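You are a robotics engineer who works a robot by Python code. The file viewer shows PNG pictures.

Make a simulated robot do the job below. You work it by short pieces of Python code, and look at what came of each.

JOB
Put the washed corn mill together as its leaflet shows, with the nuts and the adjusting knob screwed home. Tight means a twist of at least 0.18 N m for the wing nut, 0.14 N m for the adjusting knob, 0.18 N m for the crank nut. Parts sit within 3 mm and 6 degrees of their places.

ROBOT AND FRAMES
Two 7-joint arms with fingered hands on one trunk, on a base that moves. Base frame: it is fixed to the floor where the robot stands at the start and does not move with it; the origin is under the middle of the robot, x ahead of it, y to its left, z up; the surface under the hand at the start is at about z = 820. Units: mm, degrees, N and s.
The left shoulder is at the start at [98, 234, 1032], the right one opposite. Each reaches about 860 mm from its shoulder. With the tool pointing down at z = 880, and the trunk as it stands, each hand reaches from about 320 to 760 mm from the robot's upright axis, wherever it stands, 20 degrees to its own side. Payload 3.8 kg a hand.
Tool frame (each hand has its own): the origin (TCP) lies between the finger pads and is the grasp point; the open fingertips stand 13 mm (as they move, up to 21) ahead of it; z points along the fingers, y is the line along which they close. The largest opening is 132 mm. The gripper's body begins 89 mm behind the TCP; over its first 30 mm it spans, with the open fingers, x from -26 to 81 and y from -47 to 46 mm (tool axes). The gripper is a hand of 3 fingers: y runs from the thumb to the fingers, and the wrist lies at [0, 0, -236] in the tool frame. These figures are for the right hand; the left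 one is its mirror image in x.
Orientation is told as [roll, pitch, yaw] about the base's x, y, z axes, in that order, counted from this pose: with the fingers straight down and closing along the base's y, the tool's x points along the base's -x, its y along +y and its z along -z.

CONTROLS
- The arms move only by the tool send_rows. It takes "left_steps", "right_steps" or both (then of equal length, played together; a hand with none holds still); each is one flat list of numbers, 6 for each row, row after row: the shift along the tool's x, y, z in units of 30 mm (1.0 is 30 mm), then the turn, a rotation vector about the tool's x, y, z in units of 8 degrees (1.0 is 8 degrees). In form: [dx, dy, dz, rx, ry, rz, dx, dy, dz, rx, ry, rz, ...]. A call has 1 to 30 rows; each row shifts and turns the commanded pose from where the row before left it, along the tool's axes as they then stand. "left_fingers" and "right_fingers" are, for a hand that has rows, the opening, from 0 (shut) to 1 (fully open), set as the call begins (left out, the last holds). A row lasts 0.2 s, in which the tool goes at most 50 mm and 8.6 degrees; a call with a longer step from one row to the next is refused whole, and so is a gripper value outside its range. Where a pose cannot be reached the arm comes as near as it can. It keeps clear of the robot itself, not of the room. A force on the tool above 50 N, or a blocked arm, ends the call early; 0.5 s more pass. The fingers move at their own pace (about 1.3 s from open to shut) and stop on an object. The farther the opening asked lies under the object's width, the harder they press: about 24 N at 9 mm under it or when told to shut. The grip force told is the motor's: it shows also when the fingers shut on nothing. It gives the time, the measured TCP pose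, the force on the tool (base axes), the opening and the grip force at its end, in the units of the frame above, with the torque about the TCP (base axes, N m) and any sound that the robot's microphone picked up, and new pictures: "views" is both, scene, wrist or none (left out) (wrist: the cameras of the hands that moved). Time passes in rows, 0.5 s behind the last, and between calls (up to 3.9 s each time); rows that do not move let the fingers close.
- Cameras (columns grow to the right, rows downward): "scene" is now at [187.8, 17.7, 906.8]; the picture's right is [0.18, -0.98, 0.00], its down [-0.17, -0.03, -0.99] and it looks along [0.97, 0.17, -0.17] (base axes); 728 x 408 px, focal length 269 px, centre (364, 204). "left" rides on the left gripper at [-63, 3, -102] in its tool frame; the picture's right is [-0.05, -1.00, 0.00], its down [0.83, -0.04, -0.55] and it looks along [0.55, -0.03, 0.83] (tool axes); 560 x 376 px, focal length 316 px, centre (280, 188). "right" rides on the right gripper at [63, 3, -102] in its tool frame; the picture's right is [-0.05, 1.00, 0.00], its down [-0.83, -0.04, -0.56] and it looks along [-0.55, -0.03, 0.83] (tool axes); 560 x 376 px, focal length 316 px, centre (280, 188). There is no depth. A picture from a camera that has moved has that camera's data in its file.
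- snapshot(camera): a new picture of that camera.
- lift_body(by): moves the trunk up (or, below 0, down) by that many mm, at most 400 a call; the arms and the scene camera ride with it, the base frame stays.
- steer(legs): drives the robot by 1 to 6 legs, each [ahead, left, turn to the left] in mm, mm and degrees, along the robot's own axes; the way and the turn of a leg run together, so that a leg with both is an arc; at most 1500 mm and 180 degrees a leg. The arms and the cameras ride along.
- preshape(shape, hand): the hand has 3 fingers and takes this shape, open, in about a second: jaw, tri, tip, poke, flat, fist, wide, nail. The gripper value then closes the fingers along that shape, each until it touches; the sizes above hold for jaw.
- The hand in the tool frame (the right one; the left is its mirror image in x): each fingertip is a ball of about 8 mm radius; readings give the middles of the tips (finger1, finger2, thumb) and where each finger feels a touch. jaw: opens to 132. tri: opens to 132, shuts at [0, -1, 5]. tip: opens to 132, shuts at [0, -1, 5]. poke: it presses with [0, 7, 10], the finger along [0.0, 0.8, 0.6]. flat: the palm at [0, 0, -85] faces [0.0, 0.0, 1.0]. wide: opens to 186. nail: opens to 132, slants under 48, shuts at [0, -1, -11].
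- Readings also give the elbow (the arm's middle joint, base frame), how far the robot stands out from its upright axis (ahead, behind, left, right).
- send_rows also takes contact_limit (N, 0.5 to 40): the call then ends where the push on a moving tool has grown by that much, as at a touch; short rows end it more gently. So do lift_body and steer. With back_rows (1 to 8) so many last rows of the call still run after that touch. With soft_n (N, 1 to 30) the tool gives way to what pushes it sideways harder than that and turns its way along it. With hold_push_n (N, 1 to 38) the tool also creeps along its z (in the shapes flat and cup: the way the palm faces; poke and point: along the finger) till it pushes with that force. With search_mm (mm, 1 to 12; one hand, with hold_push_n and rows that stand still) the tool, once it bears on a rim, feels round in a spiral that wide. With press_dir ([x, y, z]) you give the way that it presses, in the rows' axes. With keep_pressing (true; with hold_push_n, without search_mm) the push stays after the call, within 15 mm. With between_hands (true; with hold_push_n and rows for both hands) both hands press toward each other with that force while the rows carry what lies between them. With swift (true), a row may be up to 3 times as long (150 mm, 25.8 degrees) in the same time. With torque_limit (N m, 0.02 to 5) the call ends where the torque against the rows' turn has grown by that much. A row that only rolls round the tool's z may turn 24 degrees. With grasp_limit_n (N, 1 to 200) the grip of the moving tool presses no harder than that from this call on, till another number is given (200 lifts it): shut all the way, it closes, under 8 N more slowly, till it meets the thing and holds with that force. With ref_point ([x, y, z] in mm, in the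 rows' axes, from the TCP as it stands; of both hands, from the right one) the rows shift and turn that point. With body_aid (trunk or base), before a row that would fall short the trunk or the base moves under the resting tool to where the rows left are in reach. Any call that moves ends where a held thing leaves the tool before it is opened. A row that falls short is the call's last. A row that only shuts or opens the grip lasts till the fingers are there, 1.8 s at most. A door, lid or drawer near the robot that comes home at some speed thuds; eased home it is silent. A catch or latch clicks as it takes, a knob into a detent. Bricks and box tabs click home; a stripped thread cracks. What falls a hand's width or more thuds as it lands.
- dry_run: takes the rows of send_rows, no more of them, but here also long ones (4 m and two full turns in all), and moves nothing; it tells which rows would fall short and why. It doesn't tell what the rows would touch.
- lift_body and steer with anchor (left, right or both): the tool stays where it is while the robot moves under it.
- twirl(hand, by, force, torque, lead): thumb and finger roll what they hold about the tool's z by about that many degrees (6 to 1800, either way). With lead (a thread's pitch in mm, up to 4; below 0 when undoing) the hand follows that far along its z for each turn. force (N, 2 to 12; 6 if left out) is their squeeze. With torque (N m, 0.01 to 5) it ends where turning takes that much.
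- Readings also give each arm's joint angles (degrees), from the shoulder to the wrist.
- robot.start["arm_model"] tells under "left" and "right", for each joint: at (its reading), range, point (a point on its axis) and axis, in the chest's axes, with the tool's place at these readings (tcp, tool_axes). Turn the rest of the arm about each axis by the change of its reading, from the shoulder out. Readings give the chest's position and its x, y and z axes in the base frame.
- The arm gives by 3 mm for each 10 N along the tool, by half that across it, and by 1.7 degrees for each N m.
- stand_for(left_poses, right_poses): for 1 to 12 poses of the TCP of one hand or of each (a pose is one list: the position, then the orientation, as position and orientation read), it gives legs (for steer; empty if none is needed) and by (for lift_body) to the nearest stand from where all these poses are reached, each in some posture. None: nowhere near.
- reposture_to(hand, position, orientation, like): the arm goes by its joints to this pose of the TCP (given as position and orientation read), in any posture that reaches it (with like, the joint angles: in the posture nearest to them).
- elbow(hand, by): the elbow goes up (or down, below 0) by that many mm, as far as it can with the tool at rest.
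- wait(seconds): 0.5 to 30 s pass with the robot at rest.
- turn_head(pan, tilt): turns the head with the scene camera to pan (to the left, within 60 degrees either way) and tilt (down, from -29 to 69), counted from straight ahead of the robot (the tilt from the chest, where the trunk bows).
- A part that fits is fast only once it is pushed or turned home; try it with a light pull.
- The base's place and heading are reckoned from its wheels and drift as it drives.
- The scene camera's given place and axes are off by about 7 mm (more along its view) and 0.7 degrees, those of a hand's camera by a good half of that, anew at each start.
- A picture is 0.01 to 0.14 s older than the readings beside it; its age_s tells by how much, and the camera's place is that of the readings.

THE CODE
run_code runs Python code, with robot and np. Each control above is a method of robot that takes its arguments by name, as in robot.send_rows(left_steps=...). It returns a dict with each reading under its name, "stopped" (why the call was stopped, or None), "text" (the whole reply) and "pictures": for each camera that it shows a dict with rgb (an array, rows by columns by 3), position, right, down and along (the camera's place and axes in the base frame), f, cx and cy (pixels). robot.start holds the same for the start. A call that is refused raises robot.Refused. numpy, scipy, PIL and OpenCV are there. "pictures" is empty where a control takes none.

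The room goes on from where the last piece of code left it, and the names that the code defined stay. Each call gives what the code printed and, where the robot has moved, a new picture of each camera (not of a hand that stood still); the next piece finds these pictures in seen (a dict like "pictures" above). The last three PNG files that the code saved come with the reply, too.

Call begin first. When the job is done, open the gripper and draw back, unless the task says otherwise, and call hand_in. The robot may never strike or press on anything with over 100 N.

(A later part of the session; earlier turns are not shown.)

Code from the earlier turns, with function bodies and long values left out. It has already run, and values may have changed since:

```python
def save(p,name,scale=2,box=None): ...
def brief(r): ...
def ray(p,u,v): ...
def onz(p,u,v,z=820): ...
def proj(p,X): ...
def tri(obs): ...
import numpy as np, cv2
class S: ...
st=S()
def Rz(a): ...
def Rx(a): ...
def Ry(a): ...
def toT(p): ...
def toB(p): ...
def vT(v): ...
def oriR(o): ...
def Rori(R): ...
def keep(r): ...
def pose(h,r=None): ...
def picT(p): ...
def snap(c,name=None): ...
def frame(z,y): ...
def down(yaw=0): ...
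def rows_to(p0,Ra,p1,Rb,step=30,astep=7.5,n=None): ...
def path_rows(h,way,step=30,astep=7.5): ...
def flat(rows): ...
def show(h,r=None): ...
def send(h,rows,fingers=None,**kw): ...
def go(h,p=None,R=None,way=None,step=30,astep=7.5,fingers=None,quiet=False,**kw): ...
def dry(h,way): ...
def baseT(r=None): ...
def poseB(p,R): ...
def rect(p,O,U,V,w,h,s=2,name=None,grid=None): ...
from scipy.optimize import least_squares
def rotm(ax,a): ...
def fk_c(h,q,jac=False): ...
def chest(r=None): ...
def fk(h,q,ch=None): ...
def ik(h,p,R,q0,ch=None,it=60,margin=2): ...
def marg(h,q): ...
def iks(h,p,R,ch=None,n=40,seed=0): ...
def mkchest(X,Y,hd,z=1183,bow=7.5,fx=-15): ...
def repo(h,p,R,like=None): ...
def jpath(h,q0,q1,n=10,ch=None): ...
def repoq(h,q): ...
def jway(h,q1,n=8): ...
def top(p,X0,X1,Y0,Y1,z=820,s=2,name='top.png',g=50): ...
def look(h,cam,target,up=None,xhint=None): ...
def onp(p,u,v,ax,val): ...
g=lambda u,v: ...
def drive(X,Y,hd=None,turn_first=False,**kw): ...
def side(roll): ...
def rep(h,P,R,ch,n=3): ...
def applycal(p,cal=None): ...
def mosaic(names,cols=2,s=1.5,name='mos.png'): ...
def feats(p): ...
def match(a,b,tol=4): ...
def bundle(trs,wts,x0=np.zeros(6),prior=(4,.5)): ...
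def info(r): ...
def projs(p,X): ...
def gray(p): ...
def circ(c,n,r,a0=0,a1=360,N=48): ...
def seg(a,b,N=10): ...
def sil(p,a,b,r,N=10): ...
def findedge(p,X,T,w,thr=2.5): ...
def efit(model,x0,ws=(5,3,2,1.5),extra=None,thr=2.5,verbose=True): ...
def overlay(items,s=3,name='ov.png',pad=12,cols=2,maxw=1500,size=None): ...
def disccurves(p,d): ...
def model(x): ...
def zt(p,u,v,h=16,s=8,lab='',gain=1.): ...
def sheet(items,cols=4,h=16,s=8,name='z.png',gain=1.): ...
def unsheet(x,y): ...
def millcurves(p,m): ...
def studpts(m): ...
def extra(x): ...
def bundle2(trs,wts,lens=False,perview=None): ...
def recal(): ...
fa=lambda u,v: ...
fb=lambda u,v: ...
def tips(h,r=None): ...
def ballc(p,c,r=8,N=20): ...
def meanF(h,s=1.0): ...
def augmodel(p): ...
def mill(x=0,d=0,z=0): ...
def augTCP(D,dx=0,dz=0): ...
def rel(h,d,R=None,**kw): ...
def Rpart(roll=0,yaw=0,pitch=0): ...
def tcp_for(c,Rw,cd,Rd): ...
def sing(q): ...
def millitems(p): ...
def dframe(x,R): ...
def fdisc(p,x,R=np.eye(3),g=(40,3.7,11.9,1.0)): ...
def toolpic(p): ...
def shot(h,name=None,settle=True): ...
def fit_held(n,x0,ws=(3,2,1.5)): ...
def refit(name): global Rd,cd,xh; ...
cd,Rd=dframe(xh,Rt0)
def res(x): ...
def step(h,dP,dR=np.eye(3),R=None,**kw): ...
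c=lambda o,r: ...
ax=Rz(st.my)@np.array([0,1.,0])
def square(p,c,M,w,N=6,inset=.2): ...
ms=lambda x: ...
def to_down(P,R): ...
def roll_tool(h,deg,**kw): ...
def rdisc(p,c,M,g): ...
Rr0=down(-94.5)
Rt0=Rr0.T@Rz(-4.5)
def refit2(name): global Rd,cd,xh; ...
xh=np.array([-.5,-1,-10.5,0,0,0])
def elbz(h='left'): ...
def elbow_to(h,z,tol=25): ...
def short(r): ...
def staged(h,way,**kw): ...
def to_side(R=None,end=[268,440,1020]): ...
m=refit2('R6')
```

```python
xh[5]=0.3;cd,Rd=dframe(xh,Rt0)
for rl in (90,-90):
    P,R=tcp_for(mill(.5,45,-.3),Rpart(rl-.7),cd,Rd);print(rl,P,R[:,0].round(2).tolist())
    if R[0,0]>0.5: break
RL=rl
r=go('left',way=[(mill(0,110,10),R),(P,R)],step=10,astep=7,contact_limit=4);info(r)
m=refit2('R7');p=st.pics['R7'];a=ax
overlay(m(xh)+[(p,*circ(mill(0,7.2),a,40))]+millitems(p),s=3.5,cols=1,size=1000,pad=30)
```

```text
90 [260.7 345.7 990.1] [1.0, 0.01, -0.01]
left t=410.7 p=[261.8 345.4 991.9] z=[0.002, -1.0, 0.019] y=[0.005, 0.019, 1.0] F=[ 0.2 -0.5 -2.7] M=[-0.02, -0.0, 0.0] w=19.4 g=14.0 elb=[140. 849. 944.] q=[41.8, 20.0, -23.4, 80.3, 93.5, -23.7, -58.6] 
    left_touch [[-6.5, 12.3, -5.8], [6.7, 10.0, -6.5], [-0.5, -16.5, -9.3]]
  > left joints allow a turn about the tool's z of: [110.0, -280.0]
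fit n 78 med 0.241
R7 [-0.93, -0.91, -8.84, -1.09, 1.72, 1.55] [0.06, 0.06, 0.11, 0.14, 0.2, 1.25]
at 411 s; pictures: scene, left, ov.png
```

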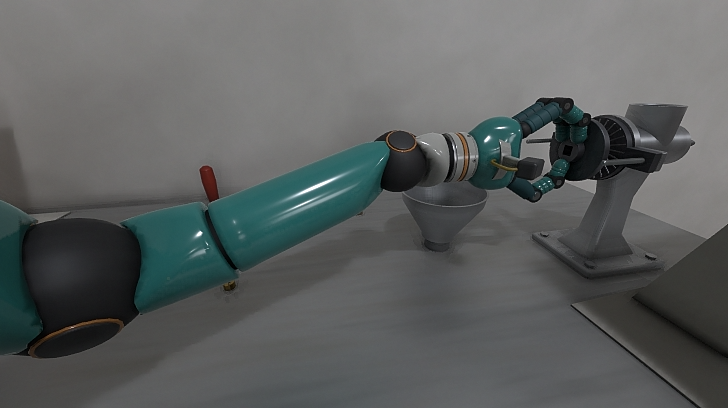

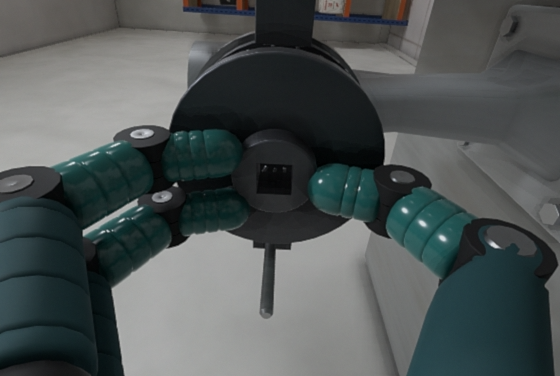

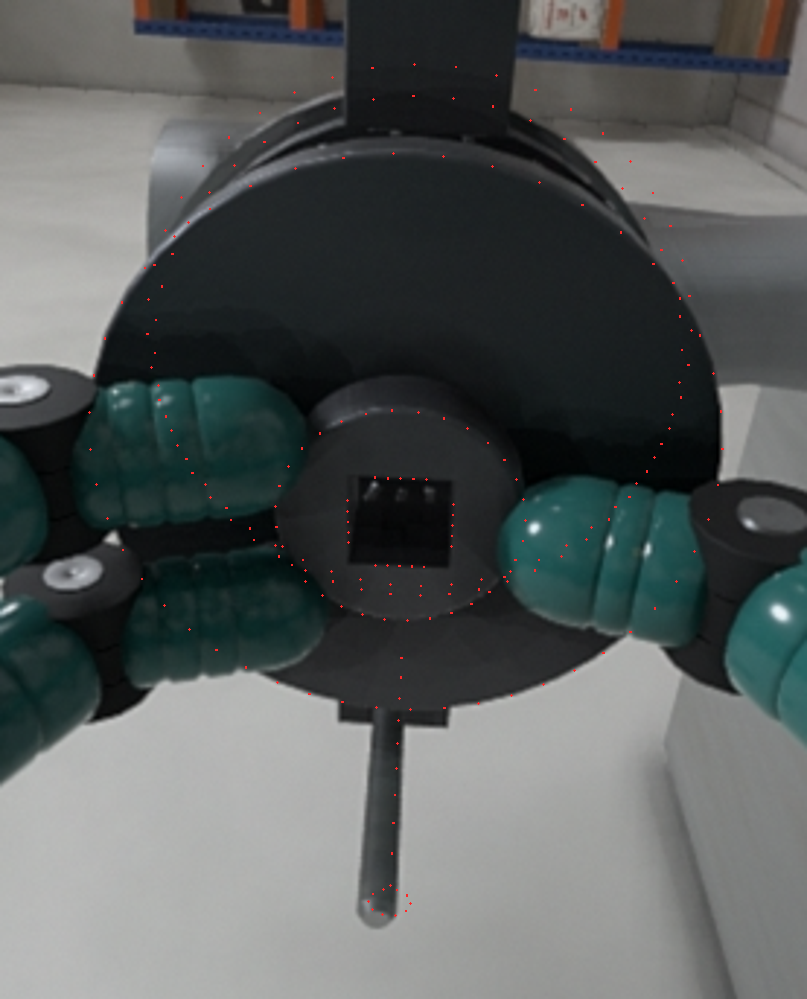

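```python
p=st.pics['R7'];pb=dict(p);pb['rgb']=(255*(p['rgb']/255.)**.6).astype('u1')
save(pb,'a.png',7,(190,0,370,100));sheet([('R7',266,312),('R7',272,246)],2,22,10,gain=1.6)
```

```text
at 411 s; pictures: a.png, z.png
```

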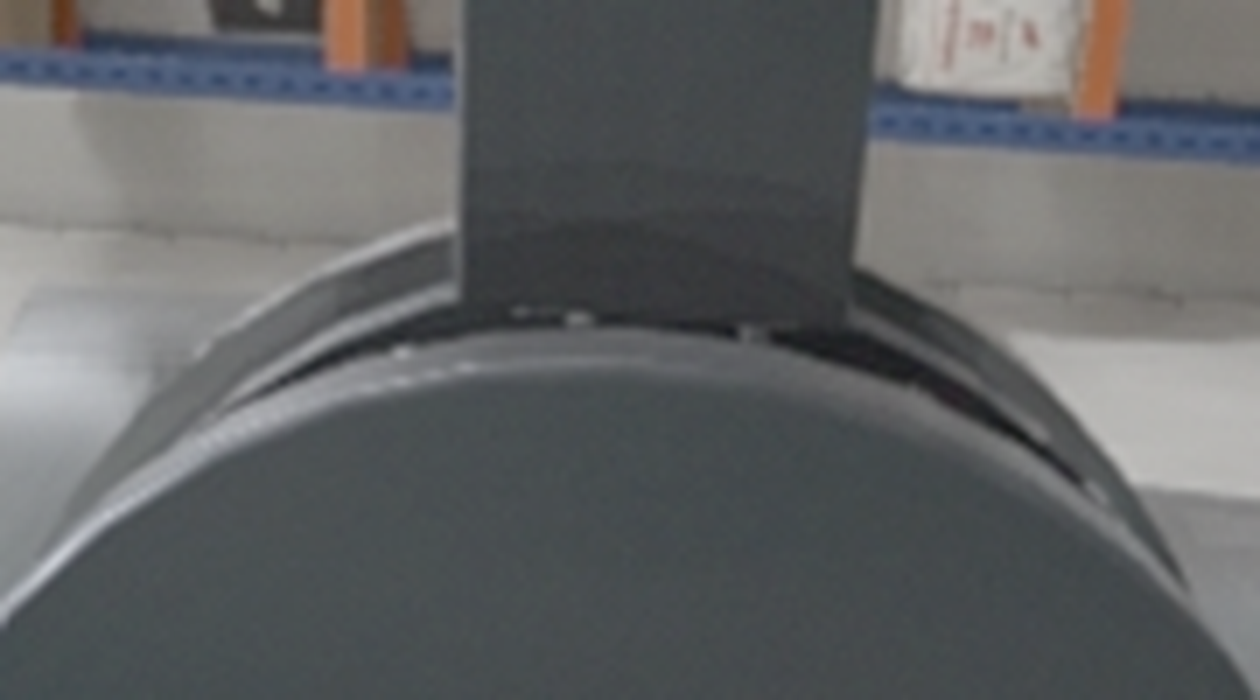

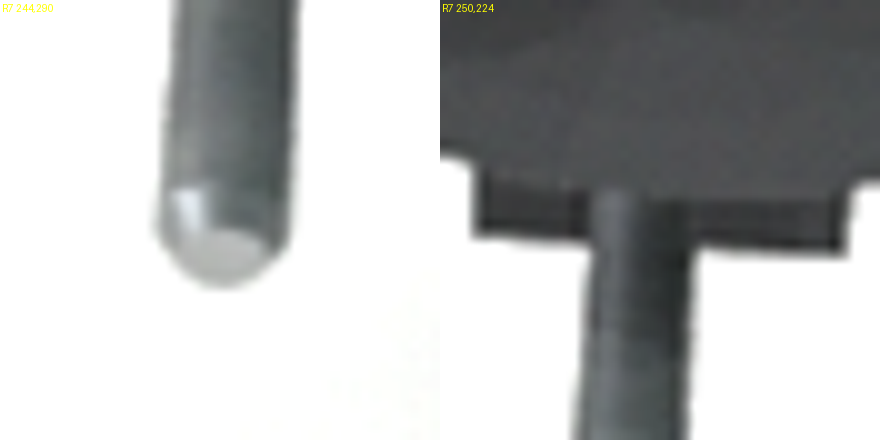

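```python
obs=[((58,57,0),(266.2,315.8)),((-38.2,7.6,11.4),(256.1,43.1)),((-38.2,7.6,-12.6),(311.1,46.9)),((70,8,11.4),(253.5,247.7)),((70,8,-12.6),(290.5,249.7))]
def solve_mill(p,obs,free_roll=False):
    def res(x):
        M=Rz(st.my)@Ry(-x[3]);return np.r_[np.concatenate([proj(p,x[:3]+M@np.array(X))-uv for X,uv in obs]),x[3]*(.3 if free_roll else 30)]
    s=least_squares(res,[*st.O,0]);print('O',s.x.round(2).tolist(),'res',s.fun.round(1).tolist());return s.x
x=solve_mill(p,obs);x=solve_mill(p,obs,True)
P0,R0_=p['tool'];print('boss top',P0+R0_@cd-x[:3],'back face',P0+R0_@(cd-16*Rd[:,2])-x[:3],(R0_@Rd).round(3).tolist())
```

```text
O [262.42, 309.19, 990.78, 0.01] res [1.0, -3.3, -4.1, 0.2, 3.0, 0.2, -2.4, 1.9, 2.6, 2.0, 0.2]
O [262.42, 309.19, 990.74, 0.25] res [0.6, -3.4, -3.5, 0.1, 3.5, 0.3, -2.8, 1.8, 2.2, 2.1, 0.1]
boss top [-1.2 45.1  0. ] back face [-1.4 29.1 -0.1] [[0.032, 0.999, 0.018], [-0.011, -0.017, 1.0], [0.999, -0.032, 0.01]]
at 411 s; pictures: none, as the robot has not moved
```

```python
F=st.pics['F10'];c=np.array([487.69,653.05,841.44]);M=Rz(-78.34)
print([ (M.T@(onz(F,*uv,842.2)-c)).round(1).tolist() for uv in [(332.7,261.5),(375.3,244.7),(246,49.5),(194.5,86.5),(305,226),(352,207)]])
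def res(x):
    w,L,xi=x[3:];obs=[((58,57,0),(266.2,315.8)),((-xi,7.6,w-.5),(256.1,43.1)),((-xi,7.6,-w-.5),(311.1,46.9)),((L,8,w-.5),(253.5,247.7)),((L,8,-w-.5),(290.5,249.7))]
    o=[proj(p,x[:3]+Rz(st.my)@np.array(X))-uv for X,uv in obs]
    return np.r_[np.concatenate(o),(xi-np.sqrt(1600-w*w))*5,(L-71)*2]
s=least_squares(res,[*st.O,13,70,38]);print(s.x.round(2).tolist(),s.fun.round(1).tolist())
```

```text
[[-66.6, 11.9, 0.8], [-67.6, -11.1, 0.8], [38.9, -10.7, 0.8], [39.0, 12.1, 0.8], [-38.6, 11.9, 0.8], [-40.4, -11.6, 0.8]]
[262.44, 309.64, 990.71, 10.6, 69.65, 38.5] [1.2, -2.3, -0.6, -0.1, -0.5, -0.6, -0.0, 2.1, 0.2, 2.1, -0.4, -2.7]
at 411 s; pictures: none, as the robot has not moved
```

```python
r=step('left',[1.4,0,-.3],quiet=True)
r=step('left',-16*ax,step=1,contact_limit=3);info(r);print(meanF('left'))
m=refit2('R8');P0,R0_=st.pics['R8']['tool'];print('boss top',P0+R0_@cd-st.O)
save(st.pics['R8'],'a.png',6,(200,100,350,250))
```

```text
left t=415.2 p=[262.4 328.6 990.9] z=[0.002, -1.0, 0.017] y=[0.005, 0.017, 1.0] F=[-1.5  1.  -2.6] M=[0.02, 0.0, -0.01] w=19.4 g=14.1 elb=[135. 836. 950.] q=[43.9, 17.9, -22.9, 76.5, 94.4, -24.1, -60.9] 
    left_touch [[-7.3, 13.0, -6.2], [6.8, 9.8, -6.8], [-1.1, -16.3, -9.0]]
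  > left joints allow a turn about the tool's z of: [110.0, -280.0]
(array([-2.4,  0.3, -3.7]), array([-0., -0.,  0.]))
fit n 78 med 0.322
R8 [-1.12, -1.75, -9.06, -1.08, -0.29, -2.09] [0.06, 0.08, 0.1, 0.15, 0.28, 1.57]
boss top [ 1.1 27.4  0.1]
at 417 s; pictures: scene, left, a.png
```

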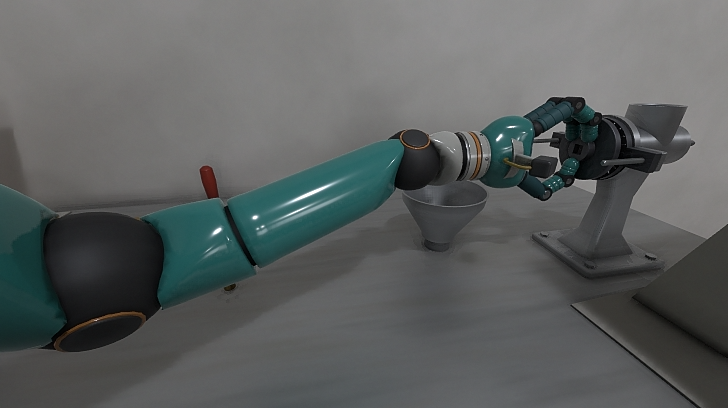

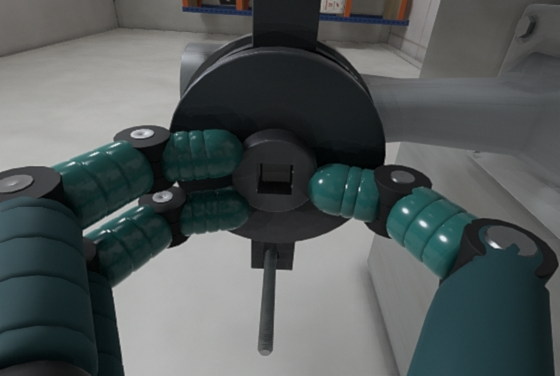

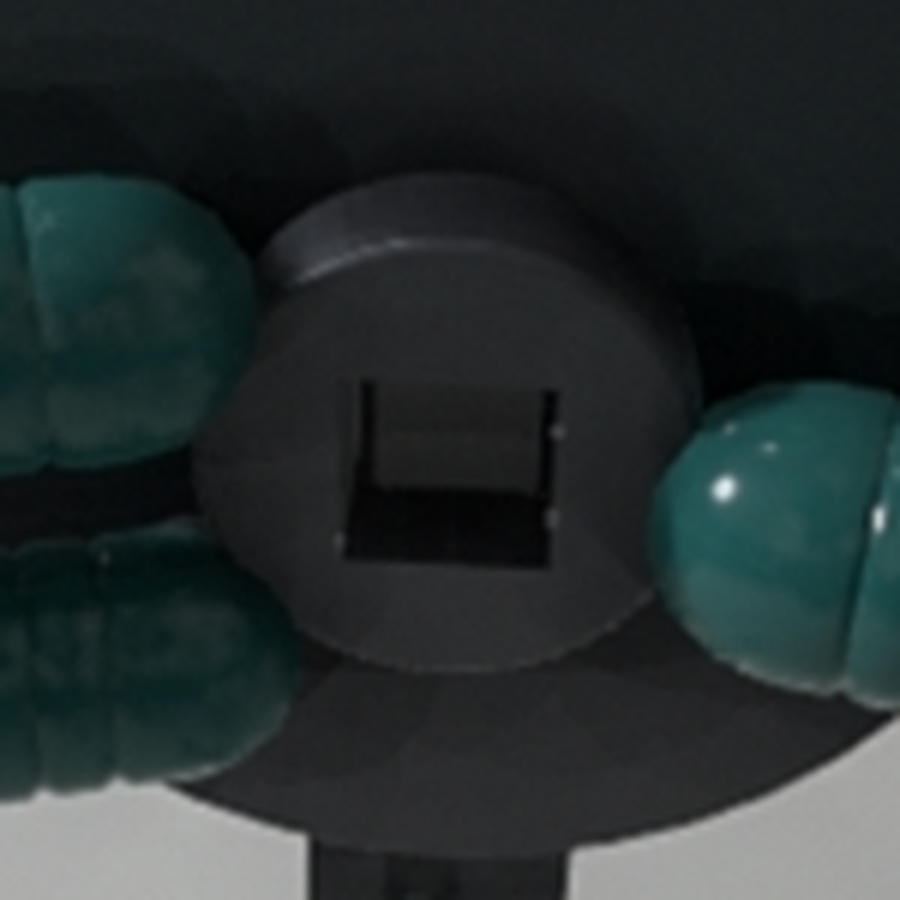

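```python
r=step('left',-8*ax+[-.7,0,-.5],step=1,contact_limit=6);print(meanF('left'))
m=refit2('R9');P0,R0_=st.pics['R9']['tool'];print('boss top',P0+R0_@cd-st.O)
r=send('left',[[0]*6]*2,fingers=0.32)
r=step('left',-3*ax,step=1,contact_limit=5);print(st.last.get('left_touch'))
r=step('left',45*ax,step=8,quiet=True);p=shot('left','R10');save(p,'a.png',4,(170,10,390,260))
```

```text
left t=418.8 p=[263.  322.6 991.4] z=[0.004, -1.0, 0.019] y=[0.005, 0.019, 1.0] F=[-0.1  2.8 -1.3] M=[-0.01, -0.02, 0.06] w=19.5 g=14.1 elb=[138. 831. 948.] q=[44.6, 16.7, -22.7, 74.9, 94.8, -24.0, -62.1] 
    left_touch [[-7.1, 13.8, -7.0], [6.6, 10.1, -5.3], [-1.4, -16.1, -7.9]]
(array([-0.6,  3.3, -0.1]), array([-0., -0.,  0.]))
fit n 76 med 0.354
R9 [-1.33, -1.61, -8.48, 1.4, 0.53, -7.02] [0.05, 0.06, 0.11, 0.17, 0.24, 1.44]
boss top [ 1.3 21.4  0.1]
left t=422.8 p=[262.3 320.3 990.3] z=[0.002, -1.0, 0.017] y=[0.005, 0.017, 1.0] F=[-0.5  1.4  0.3] M=[0.01, -0.0, 0.05] w=39.9 g=0.0 elb=[138. 829. 952.] q=[44.7, 16.7, -22.8, 74.8, 94.7, -24.1, -62.0] STOP stopped in row 2 (left hand): the held thing left the tool; the commanded pose is now the measured one
    left_touch [None, [16.3, 25.3, -3.0], [1.0, -28.3, -3.1]]
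[None, [16.3, 25.3, -3.0], [1.0, -28.3, -3.1]]
at 425 s; pictures: scene, left, a.png
```

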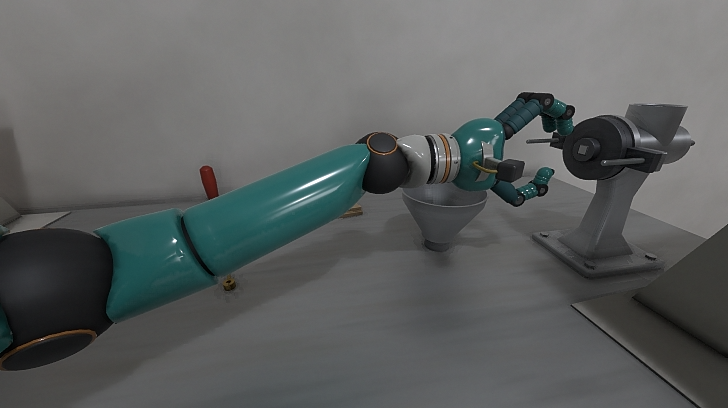

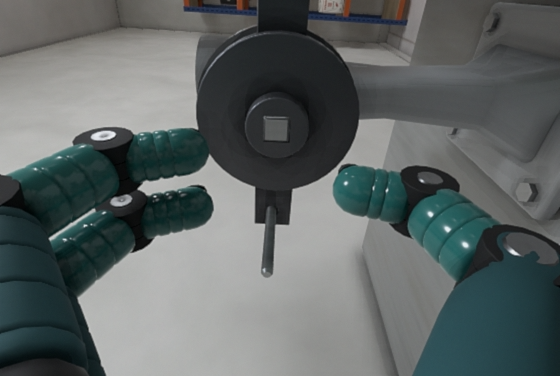

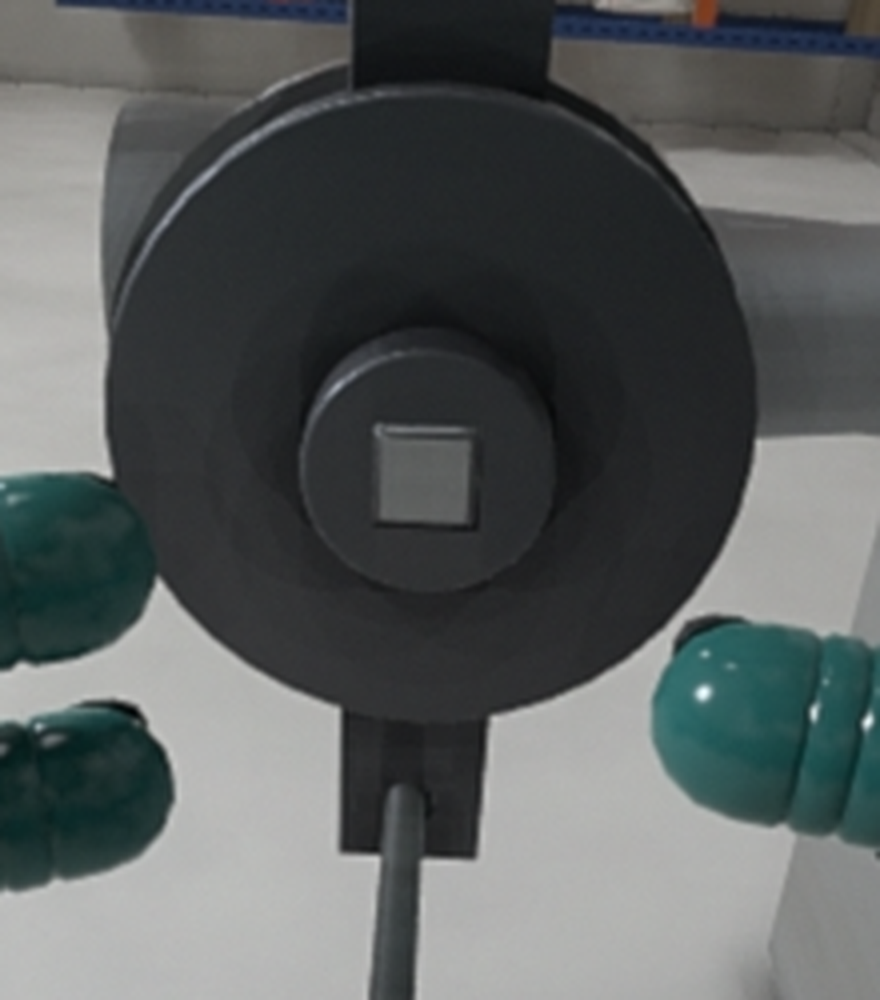

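```python
def to_down(P=[330,650,1020],R=None,like=[75,68,-60,92,90,-92,76]):
    R=down(-90) if R is None else R
    P0,R0_=pose('left')
    r=go('left',way=[(mill(0,max(110,P0[1]-st.O[1]),15),R0_),([275,490,1060],side(0))],step=20,quiet=True);info(r);show('left')
    q,e=ik('left',P,R,like);return repo('left',P,R,q)
r=to_down()
st.pics['standB']=snap('scene')
r=drive(-370,750,0);show('left')
r=keep(robot.preshape(shape='wide',hand='left'));print(r['left_fingertips'])
r=go('left',[125,1040,960],down(90-180));info(r)
```

```text
> left joints allow a turn about the tool's z of: [220.0, -120.0]
left t=428.4 p=[ 274.1  489.7 1060.2] z=[0.007, -1.0, -0.004] y=[1.0, 0.007, 0.003] F=[-0.5 -0.2  0.8] M=[-0.0, 0.03, 0.01] w=41.8 g=0.1 elb=[157. 983. 952.] q=[28.6, 38.2, -12.3, 108.1, 86.3, -31.8, 54.1] 
left t=431.0 p=[ 330.1  651.1 1021.1] z=[0.002, 0.002, -1.0] y=[1.0, -0.003, 0.002] F=[-0.1  0.1  0.6] M=[0.02, 0.02, 0.01] w=41.8 g=0.1 elb=[ 262.  937. 1205.] q=[80.6, 64.0, -56.6, 91.1, 91.4, -99.7, 82.4] 
base [-372.6  749.2   -0.3] None [569.0, 280.0, 524.0, 619.0]
left t=434.0 p=[ 123.5 1017.1 1020. ] z=[0.001, 0.001, -1.0] y=[0.792, 0.61, 0.002] F=[ 0.3 -0.9 -0.1] M=[-0.02, 0.06, 0.01] w=41.8 g=0.1 elb=[-107. 1201. 1205.] q=[80.5, 64.0, -56.5, 91.1, 91.4, -99.6, 82.4] 
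[[-11.1, 101.4, -12.3], [12.4, 101.9, -11.2], [0.5, -100.3, -15.3]]
left t=436.7 p=[ 126.  1039.8  958.9] z=[0.0, 0.002, -1.0] y=[1.0, -0.002, 0.0] F=[-0.9  0.4  0.5] M=[0.0, 0.0, -0.02] w=185.1 g=0.1 elb=[-117. 1215. 1176.] q=[73.6, 64.7, -57.5, 91.0, 87.4, -93.6, 41.5] 
  > left joints allow a turn about the tool's z of: [210.0, -130.0]
at 437 s; pictures: scene, right, left
```

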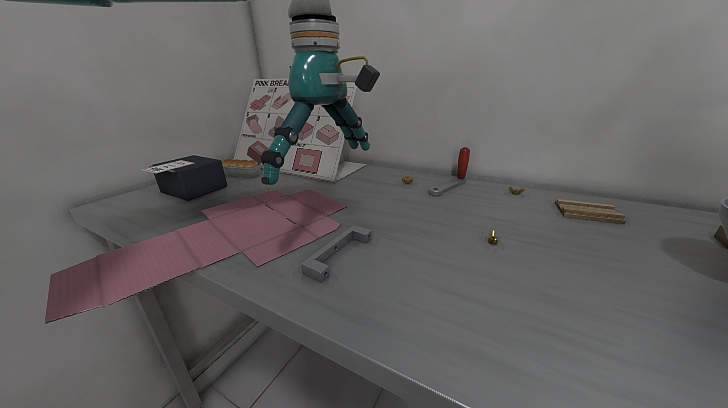

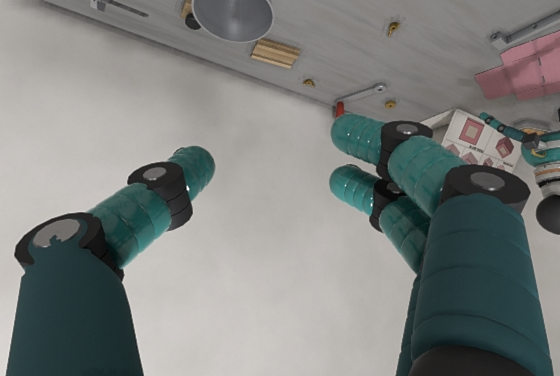

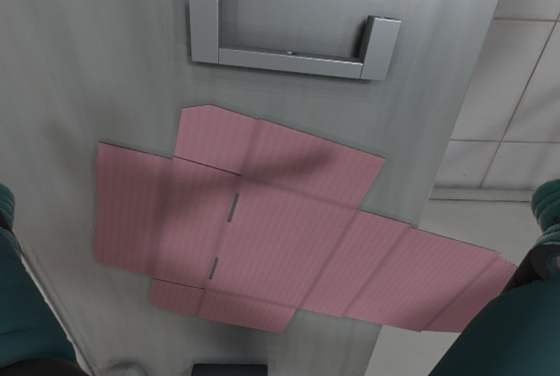

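```python
r=go('left',[120,950,880],down(-90));shot('left','B1')
r=go('left',way=[([120,1000,920],down(-170)),([120,1060,900],down(93))]);info(r);shot('left','B2')
save(st.pics['B1'],'a.png',3.5,(120,110,440,270));save(st.pics['B2'],'b.png',3.5,(120,90,440,250))
```

```text
left t=437.9 p=[119.3 950.2 881. ] z=[0.002, -0.003, -1.0] y=[1.0, 0.002, 0.002] F=[ 1.4  0.3 -0.4] M=[-0.01, -0.01, -0.02] w=185.1 g=0.0 elb=[ -87. 1168. 1132.] q=[71.4, 52.5, -62.9, 91.5, 79.9, -87.8, 52.6] 
left t=443.7 p=[ 120.  1058.   901.6] z=[-0.002, 0.002, -1.0] y=[-0.999, -0.051, 0.002] F=[ 0.  -0.6  0.9] M=[-0.01, 0.01, -0.03] w=185.1 g=0.1 elb=[-124. 1219. 1170.] q=[70.6, 66.3, -63.8, 90.8, 86.4, -84.9, -137.7] 
  > left joints allow a turn about the tool's z of: [30.0, -310.0]
at 444 s; pictures: scene, left, a.png, b.png
```

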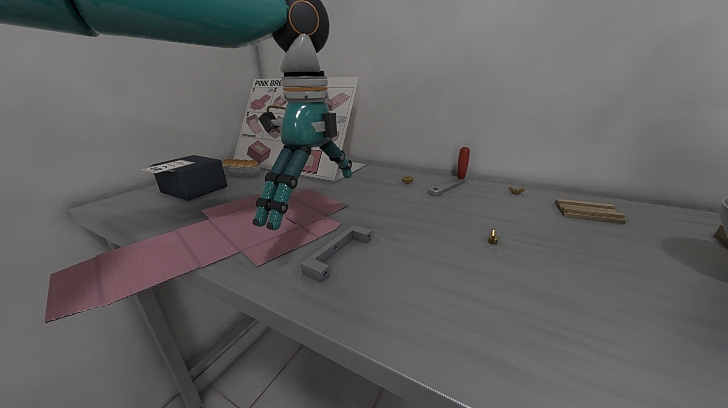

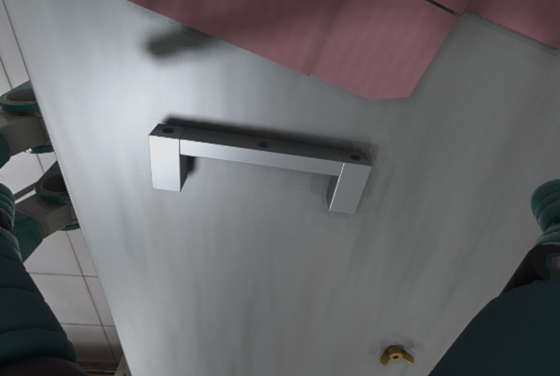

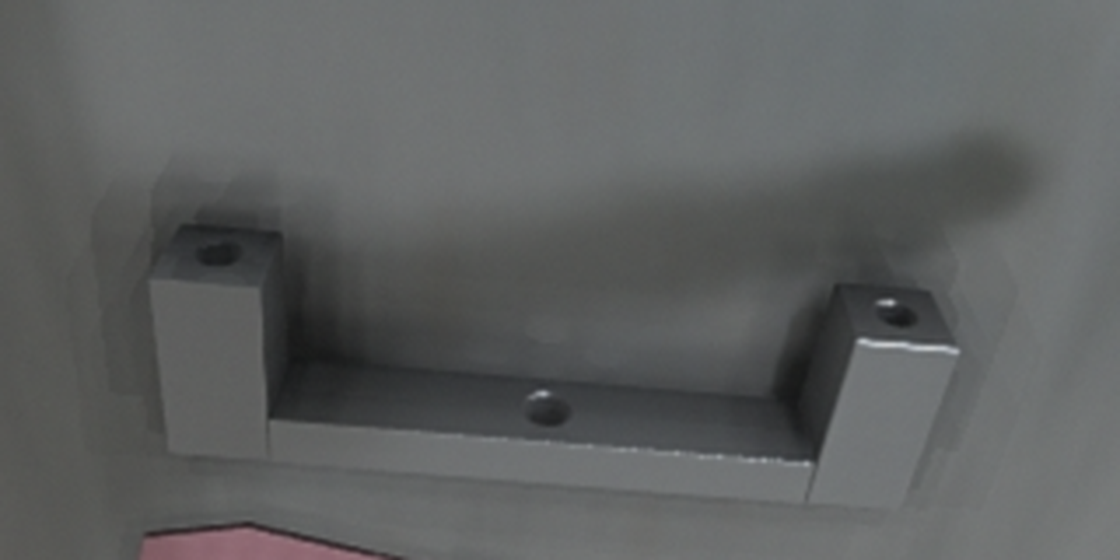

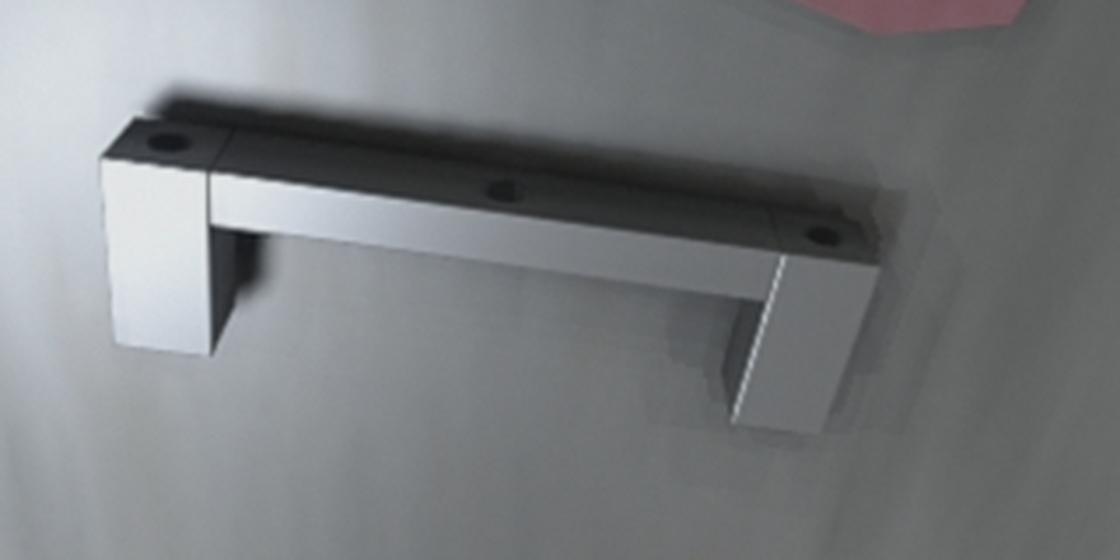

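```python
B1,B2=st.pics['B1'],st.pics['B2']
fa=lambda u,v:(B1,120+u/3.5,110+v/3.5);fb=lambda u,v:(B2,120+u/3.5,90+v/3.5)
pts={}
for n,a_,b_ in [('far outer leg',(150,279),(821,434)),('far inner leg',(261,285),(733,422)),('far outer back',(169,453),(879,266)),('near outer leg',(960,348),(116,344)),('near inner leg',(858,340),(211,356)),('near outer back',(904,508),(101,158)),('far inner bar',(271,418),(764,301)),('near inner bar',(813,462),(211,224))]:
    X,e=tri([fa(*a_),fb(*b_)]);pts[n]=X;print(n,X,e)
d=pts['far outer back']-pts['near outer back'];print(np.linalg.norm(d),np.degrees(np.arctan2(d[1],d[0])))
d=pts['far outer leg']-pts['near outer leg'];print(np.linalg.norm(d),np.degrees(np.arctan2(d[1],d[0])))
```

```text
far outer leg [179.6 992.  837.9] [array([-0.2,  0. ]), array([-0.2, -0. ])]
far inner leg [162.4 992.7 837.3] [array([-0.4,  0. ]), array([-0.4, -0.1])]
far outer back [ 181.6 1029.3  838. ] [array([ 0.5, -0.1]), array([0.4, 0.2])]
near outer leg [ 47.4 999.3 837.6] [array([-0.3, -0.1]), array([-0.3,  0.1])]
near inner leg [ 64.6 998.5 837.7] [array([-0.1, -0. ]), array([-0.1,  0. ])]
near outer back [  49.  1036.3  837.7] [array([-1. , -0.3]), array([-1.2,  0.2])]
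far inner bar [ 163.  1020.3  837.9] [array([ 0.1, -0. ]), array([0., 0.])]
near inner bar [  66.9 1026.   837.7] [array([0.3, 0. ]), array([ 0.4, -0. ])]
132.73927640514782 -3.0190213996258826
132.448175803643 -3.156665832452706
at 444 s; pictures: none, as the robot has not moved
```

```python
Rb0=down(86.9);Gb=np.array([114.4,1016.8,0])
r=go('left',Gb+[0,0,860],Rb0,fingers=0.82,step=12);r=send('left',[[0]*6],fingers=0.82);print(r['left_gripper_width'],r['left_fingertips'])
p=shot('left','B3')
def bridge(p,c,M):
    # origin: middle of the back face's top edge; x along the bar, y toward the back, z up
    L,l,w,t=66.6,37,49.2,9.5;P=lambda x,y,z=0:c+M@[x,y,z]
    S=[((-L+2,0),(L-2,0),30),((-w+3,-t),(w-3,-t),24)]
    for s in (1,-1): S+=[((s*L,-2),(s*L,-l+2),10),((s*w,-t-2),(s*w,-l+2),8),((s*(w+2),-l),(s*(L-2),-l),6)]
    return [(p,*seg(P(*a),P(*b),n)) for a,b,n in S]
m=lambda x:bridge(p,x[:3],Rz(x[3]));x=efit(m,[115.3,1032.8,837.7,-3.1],ws=(5,3,2,1.5));print(x,p['tool'][0]);Bx=x
overlay(m(x)+[(p,*ballc(p,c)) for c in tips('left')],s=3,cols=1,pad=20)
```

```text
left t=445.6 p=[ 114.6 1018.7  858.9] z=[-0.005, 0.002, -1.0] y=[-0.999, 0.052, 0.005] F=[ 0.2 -0.1 -0.8] M=[0.03, 0.0, -0.02] w=151.3 g=0.1 elb=[-114. 1205. 1146.] q=[69.6, 61.0, -67.5, 91.5, 82.8, -81.3, -137.8] 
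150.9 [[-11.6, 83.5, -1.5], [12.3, 84.4, -0.3], [-0.3, -85.4, -0.7]]
fit n 104 med 0.236
[ 115.8 1032.5  836.5   -3.4] [ 114.7 1019.   859.4]
at 446 s; pictures: scene, left, ov.png
```

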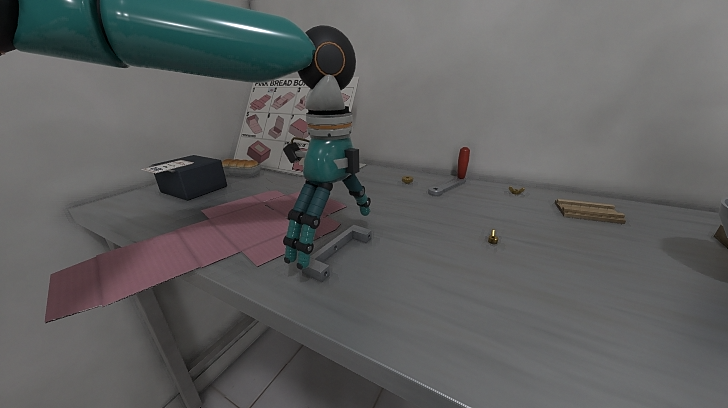

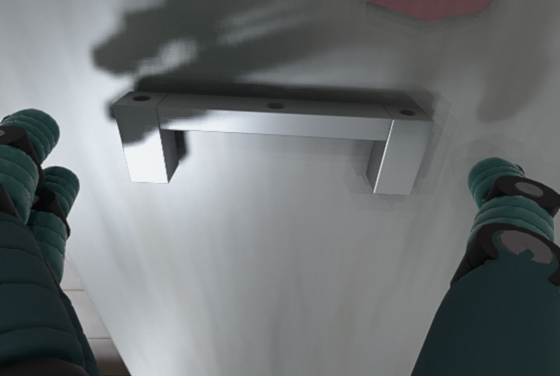

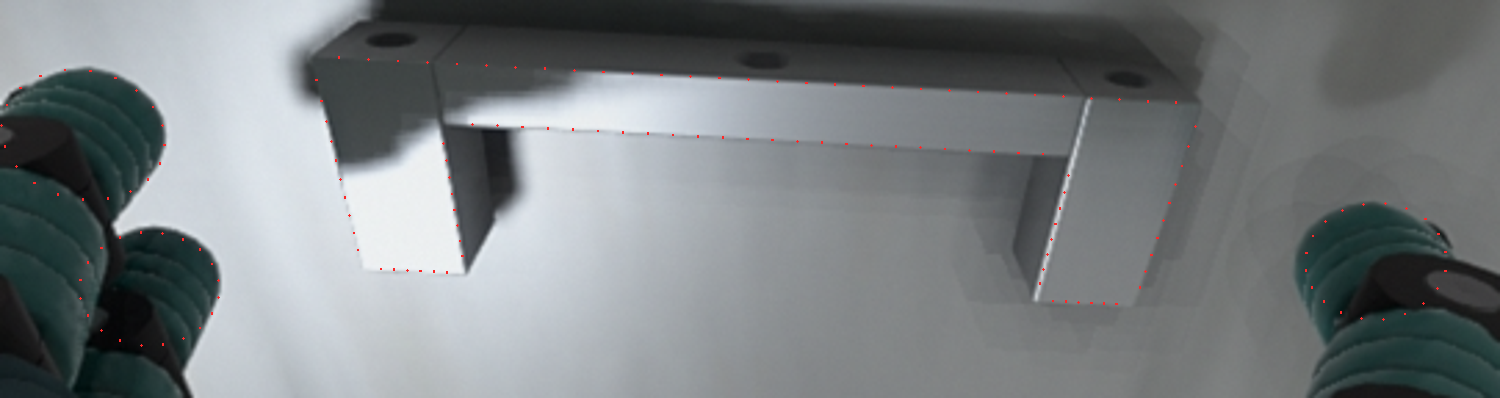

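```python
r=step('left',[115.0-114.7,1016.5-1019,834.5-859.4],step=4,contact_limit=3);print(r['left_fingertips'])
r=send('left',[[0]*6]*3,fingers=0,grasp_limit_n=20);show('left');print(r['left_fingertips'])
r=step('left',[0,0,14],step=4);print(meanF('left',2),st.last['left_fingertips'])
Rt0=Rb0.T@Rz(-3.3)
def refit3(name):
    global xh,Rd,cd
    shot('left',name);q=toolpic(st.pics[name])
    m=lambda x:bridge(q,*dframe(x,Rt0))
    xh=efit(m,xh,ws=(5,3,2,1.5),thr=2);print(name,np.round(xh,2).tolist(),efit.sd.round(2).tolist())
    cd,Rd=dframe(xh,Rt0);return m
xh=np.array([-16,0,-2.5,0,0,0]);m=refit3('B4');overlay(m(xh),s=4,cols=1,pad=25)
```

```text
left t=448.2 p=[ 116.  1015.5  834.8] z=[-0.003, 0.0, -1.0] y=[-0.999, 0.051, 0.003] F=[ 0.  -0.3 -0.7] M=[-0.02, -0.0, -0.02] w=150.8 g=0.1 elb=[-108. 1202. 1132.] q=[67.8, 59.0, -68.3, 89.6, 80.9, -79.1, -138.1] 
[[-11.6, 83.5, -1.5], [12.3, 84.4, -0.3], [-0.3, -85.4, -0.7]]
left t=450.2 p=[ 115.6 1015.8  834.8] z=[0.002, 0.002, -1.0] y=[-0.999, 0.051, -0.002] F=[0.  0.  2.5] M=[0.1, 0.0, 0.01] w=128.6 g=20.0 elb=[-108. 1202. 1132.] q=[67.8, 59.2, -68.3, 90.0, 80.6, -79.0, -137.8] 
    left_touch [[-12.4, 67.5, -2.0], [11.6, 67.7, -1.5], [0.6, -67.0, -2.6]]
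[[-12.0, 73.6, 4.8], [12.4, 71.2, 5.0], [0.6, -73.8, 3.6]]
left t=451.3 p=[ 115.2 1015.   849.3] z=[0.0, 0.0, -1.0] y=[-0.999, 0.051, 0.0] F=[-0.5  0.1 -1.5] M=[0.02, 0.0, -0.01] w=128.8 g=19.5 elb=[-109. 1203. 1141.] q=[68.7, 60.0, -67.6, 90.9, 81.6, -80.4, -137.6] 
    left_touch [[-11.6, 66.4, -0.6], [12.5, 66.4, -0.4], [0.4, -68.0, -2.7]]
(array([ 0.6, -0.6, -1.8]), array([-0.,  0., -0.])) [[-11.8, 71.3, 5.1], [12.4, 71.2, 5.0], [0.6, -73.8, 3.6]]
fit n 88 med 0.284
B4 [-16.43, -0.2, 0.25, -4.46, -0.23, 0.14] [0.07, 0.14, 0.15, 0.28, 0.18, 0.11]
at 454 s; pictures: scene, left, ov.png
```

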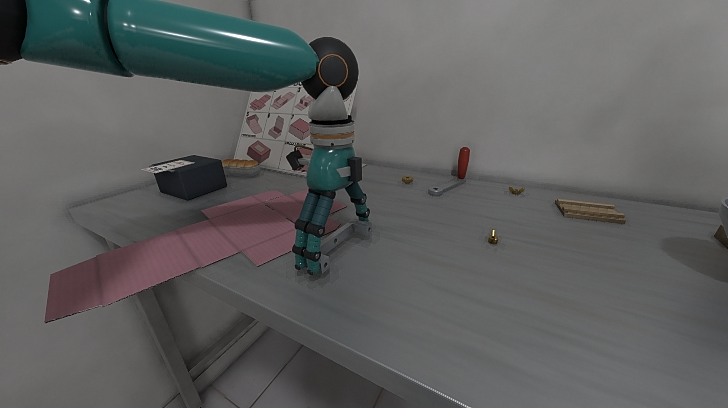

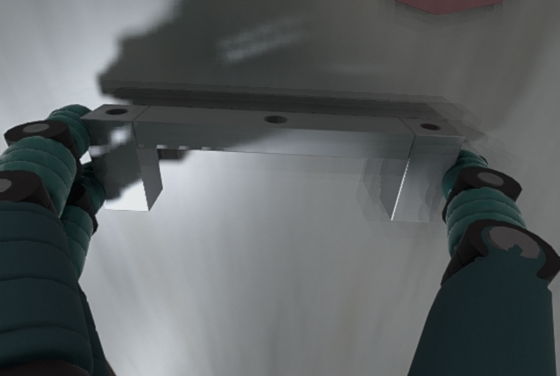

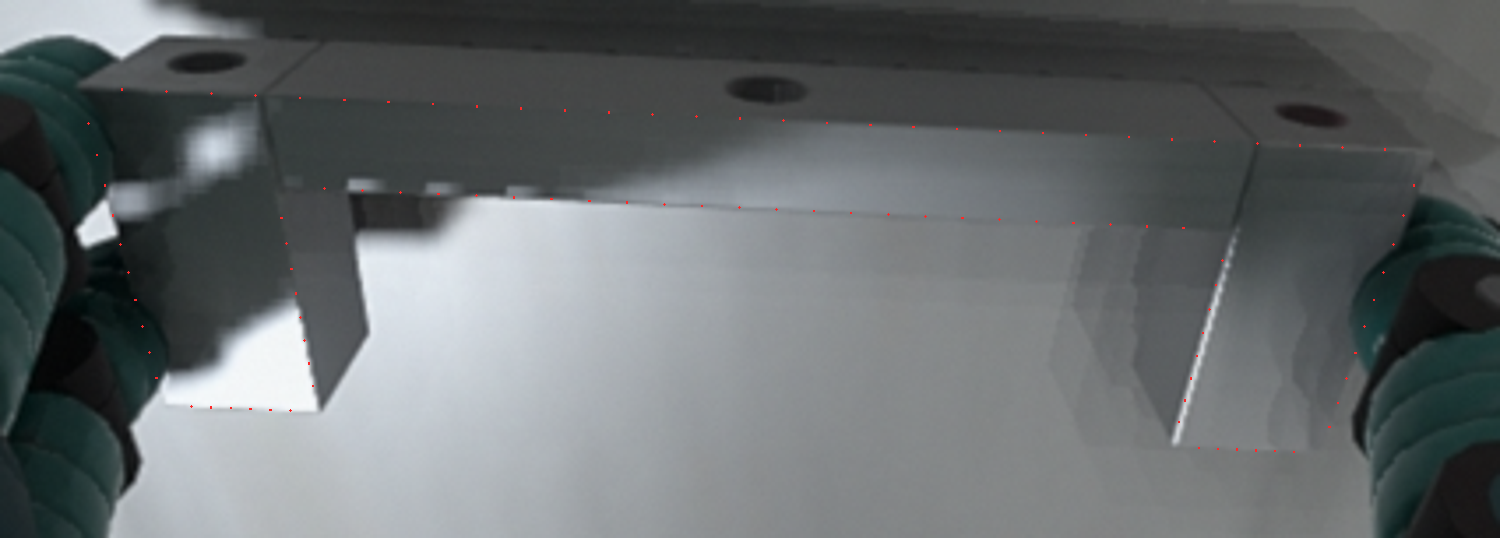

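```python
def bridge(p,c,M,g=(66.8,37,49.2,9.5,18,3.6)):
    L,l,w,t,h,rh=g;P=lambda x,y,z=0:c+M@[x,y,z]
    S=[((-L+8,0),(L-2,0),30),((-w+3,-t),(w-3,-t),24),((-L+3,0,-h),(L-3,0,-h),30)]
    for s in (1,-1): S+=[((s*L,-2),(s*L,-l+2),10),((s*w,-t-2),(s*w,-l+2),10),((s*(w+2),-l),(s*(L-2),-l),8),((s*w,-l,-2),(s*w,-l,-h+2),8),((s*w,-l+2,-h),(s*w,-l+12,-h),5)]
    return [(p,*seg(P(*a),P(*b),n)) for a,b,n in S]+[(p,*circ(P(s*58,0,-h/2),M[:,1],rh,N=16)) for s in (1,-1)]
ps=[st.pics['B2'],st.pics['B3']]
g=efit(lambda x:sum([bridge(p,x[3*i:3*i+3],Rz(x[6]),x[7:]) for i,p in enumerate(ps)],[]),[115.3,1032.8,837.7,115.8,1032.5,836.5,-3.2,66.8,37,49.2,9.5,18,3.6],ws=(3,2,1.5));print(g.round(2).tolist())
gb=g[7:];_b=bridge
bridge=lambda p,c,M,g=gb:_b(p,c,M,g)
m=refit3('B5');overlay(m(xh),s=4,cols=1,pad=25)
```

```text
fit n 400 med 0.214
[115.64, 1032.26, 836.65, 115.74, 1032.56, 836.33, -3.37, 66.63, 37.45, 49.08, 9.55, 17.47, 3.5]
fit n 179 med 0.248
B5 [-16.85, -0.23, -0.66, -2.57, -0.29, 0.2] [0.03, 0.1, 0.07, 0.14, 0.14, 0.06]
at 454 s; pictures: scene, ov.png
```

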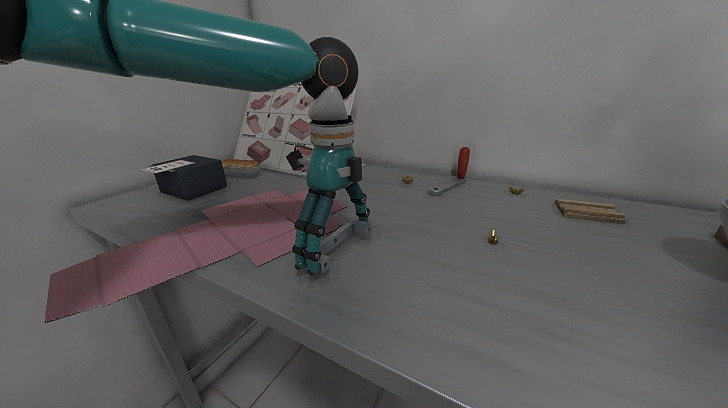

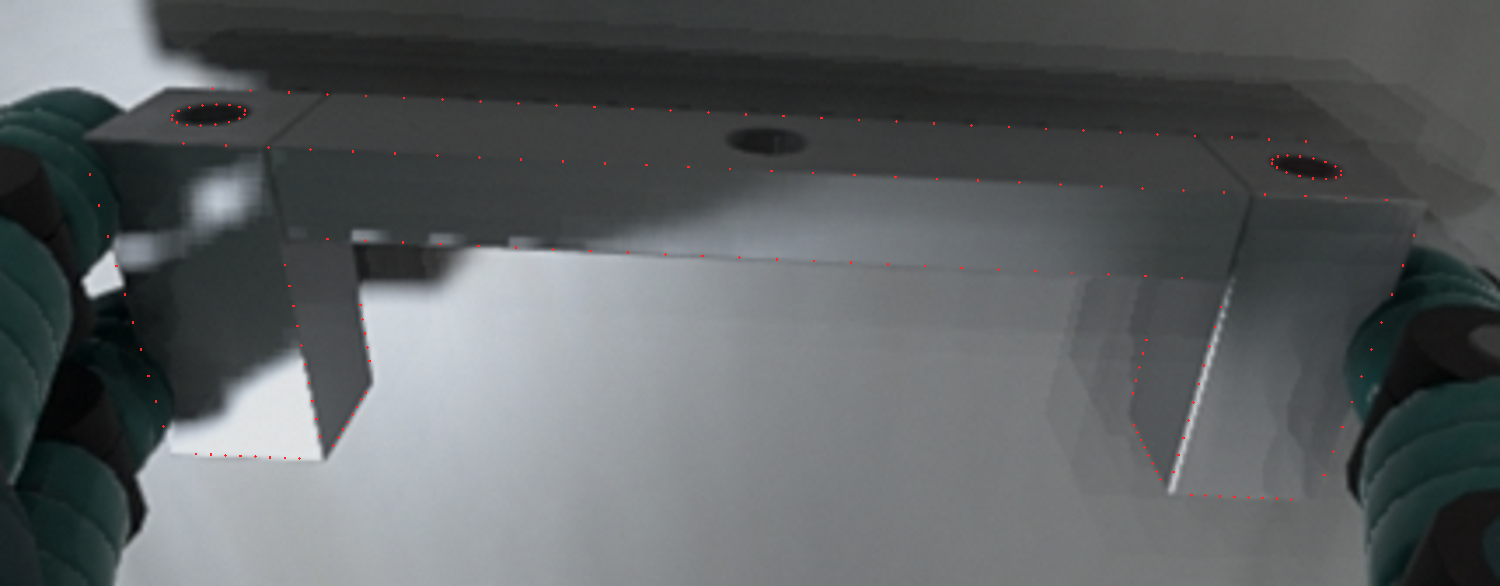

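```python
r=go('left',[125,1000,1040],None,step=20)
r=drive(-233,645,-43,turn_first=True);show('left')
r=keep(robot.turn_head(pan=10,tilt=22))
m=refit3('B6')
def Rbr(roll=0,yaw=0,pitch=0): return Rz(st.my+yaw)@Rx(pitch)@Ry(-roll)
P,R=tcp_for(mill(0,125,8.75+25),Rbr(),cd,Rd);d=dry('left',[(P+[0,60,20],R),(P,R),(P+[0,-80,-25],R)])
```

```text
left t=456.7 p=[ 123.9 1001.3 1041.8] z=[-0.002, 0.0, -1.0] y=[-0.999, 0.051, 0.002] F=[ 0.5  0.3 -2.3] M=[-0.01, 0.02, 0.01] w=128.8 g=20.3 elb=[ -98. 1192. 1226.] q=[85.9, 63.4, -60.0, 90.3, 94.6, -99.8, -136.5] 
    left_touch [[-11.0, 66.2, -0.8], [11.5, 65.9, 0.0], [-0.1, -68.1, -2.0]]
base [-230.3  651.   -42.8] None [583.0, 280.0, 513.0, 620.0]
left t=460.8 p=[ 303.9  493.2 1042.1] z=[0.001, 0.001, -1.0] y=[-0.702, 0.712, 0.0] F=[ 0.3 -0.2 -1.7] M=[-0.0, 0.02, 0.01] w=128.8 g=19.9 elb=[ 270.  785. 1224.] q=[85.9, 63.4, -60.1, 90.3, 94.5, -99.8, -136.4] 
    left_touch [[-10.9, 65.2, -1.6], [11.9, 66.0, -0.8], [0.1, -68.4, -1.7]]
fit n 186 med 0.25
B6 [-16.94, -0.46, -0.46, -2.67, -0.27, 0.21] [0.03, 0.09, 0.06, 0.09, 0.13, 0.05]
5 rows: every row is in reach
left fingertips at the last pose, as now bent (base frame): [[604.0, 220.0, 992.0], [581.0, 213.0, 992.0], [637.0, 76.0, 993.0]]
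at 463 s; pictures: scene, right, left
```

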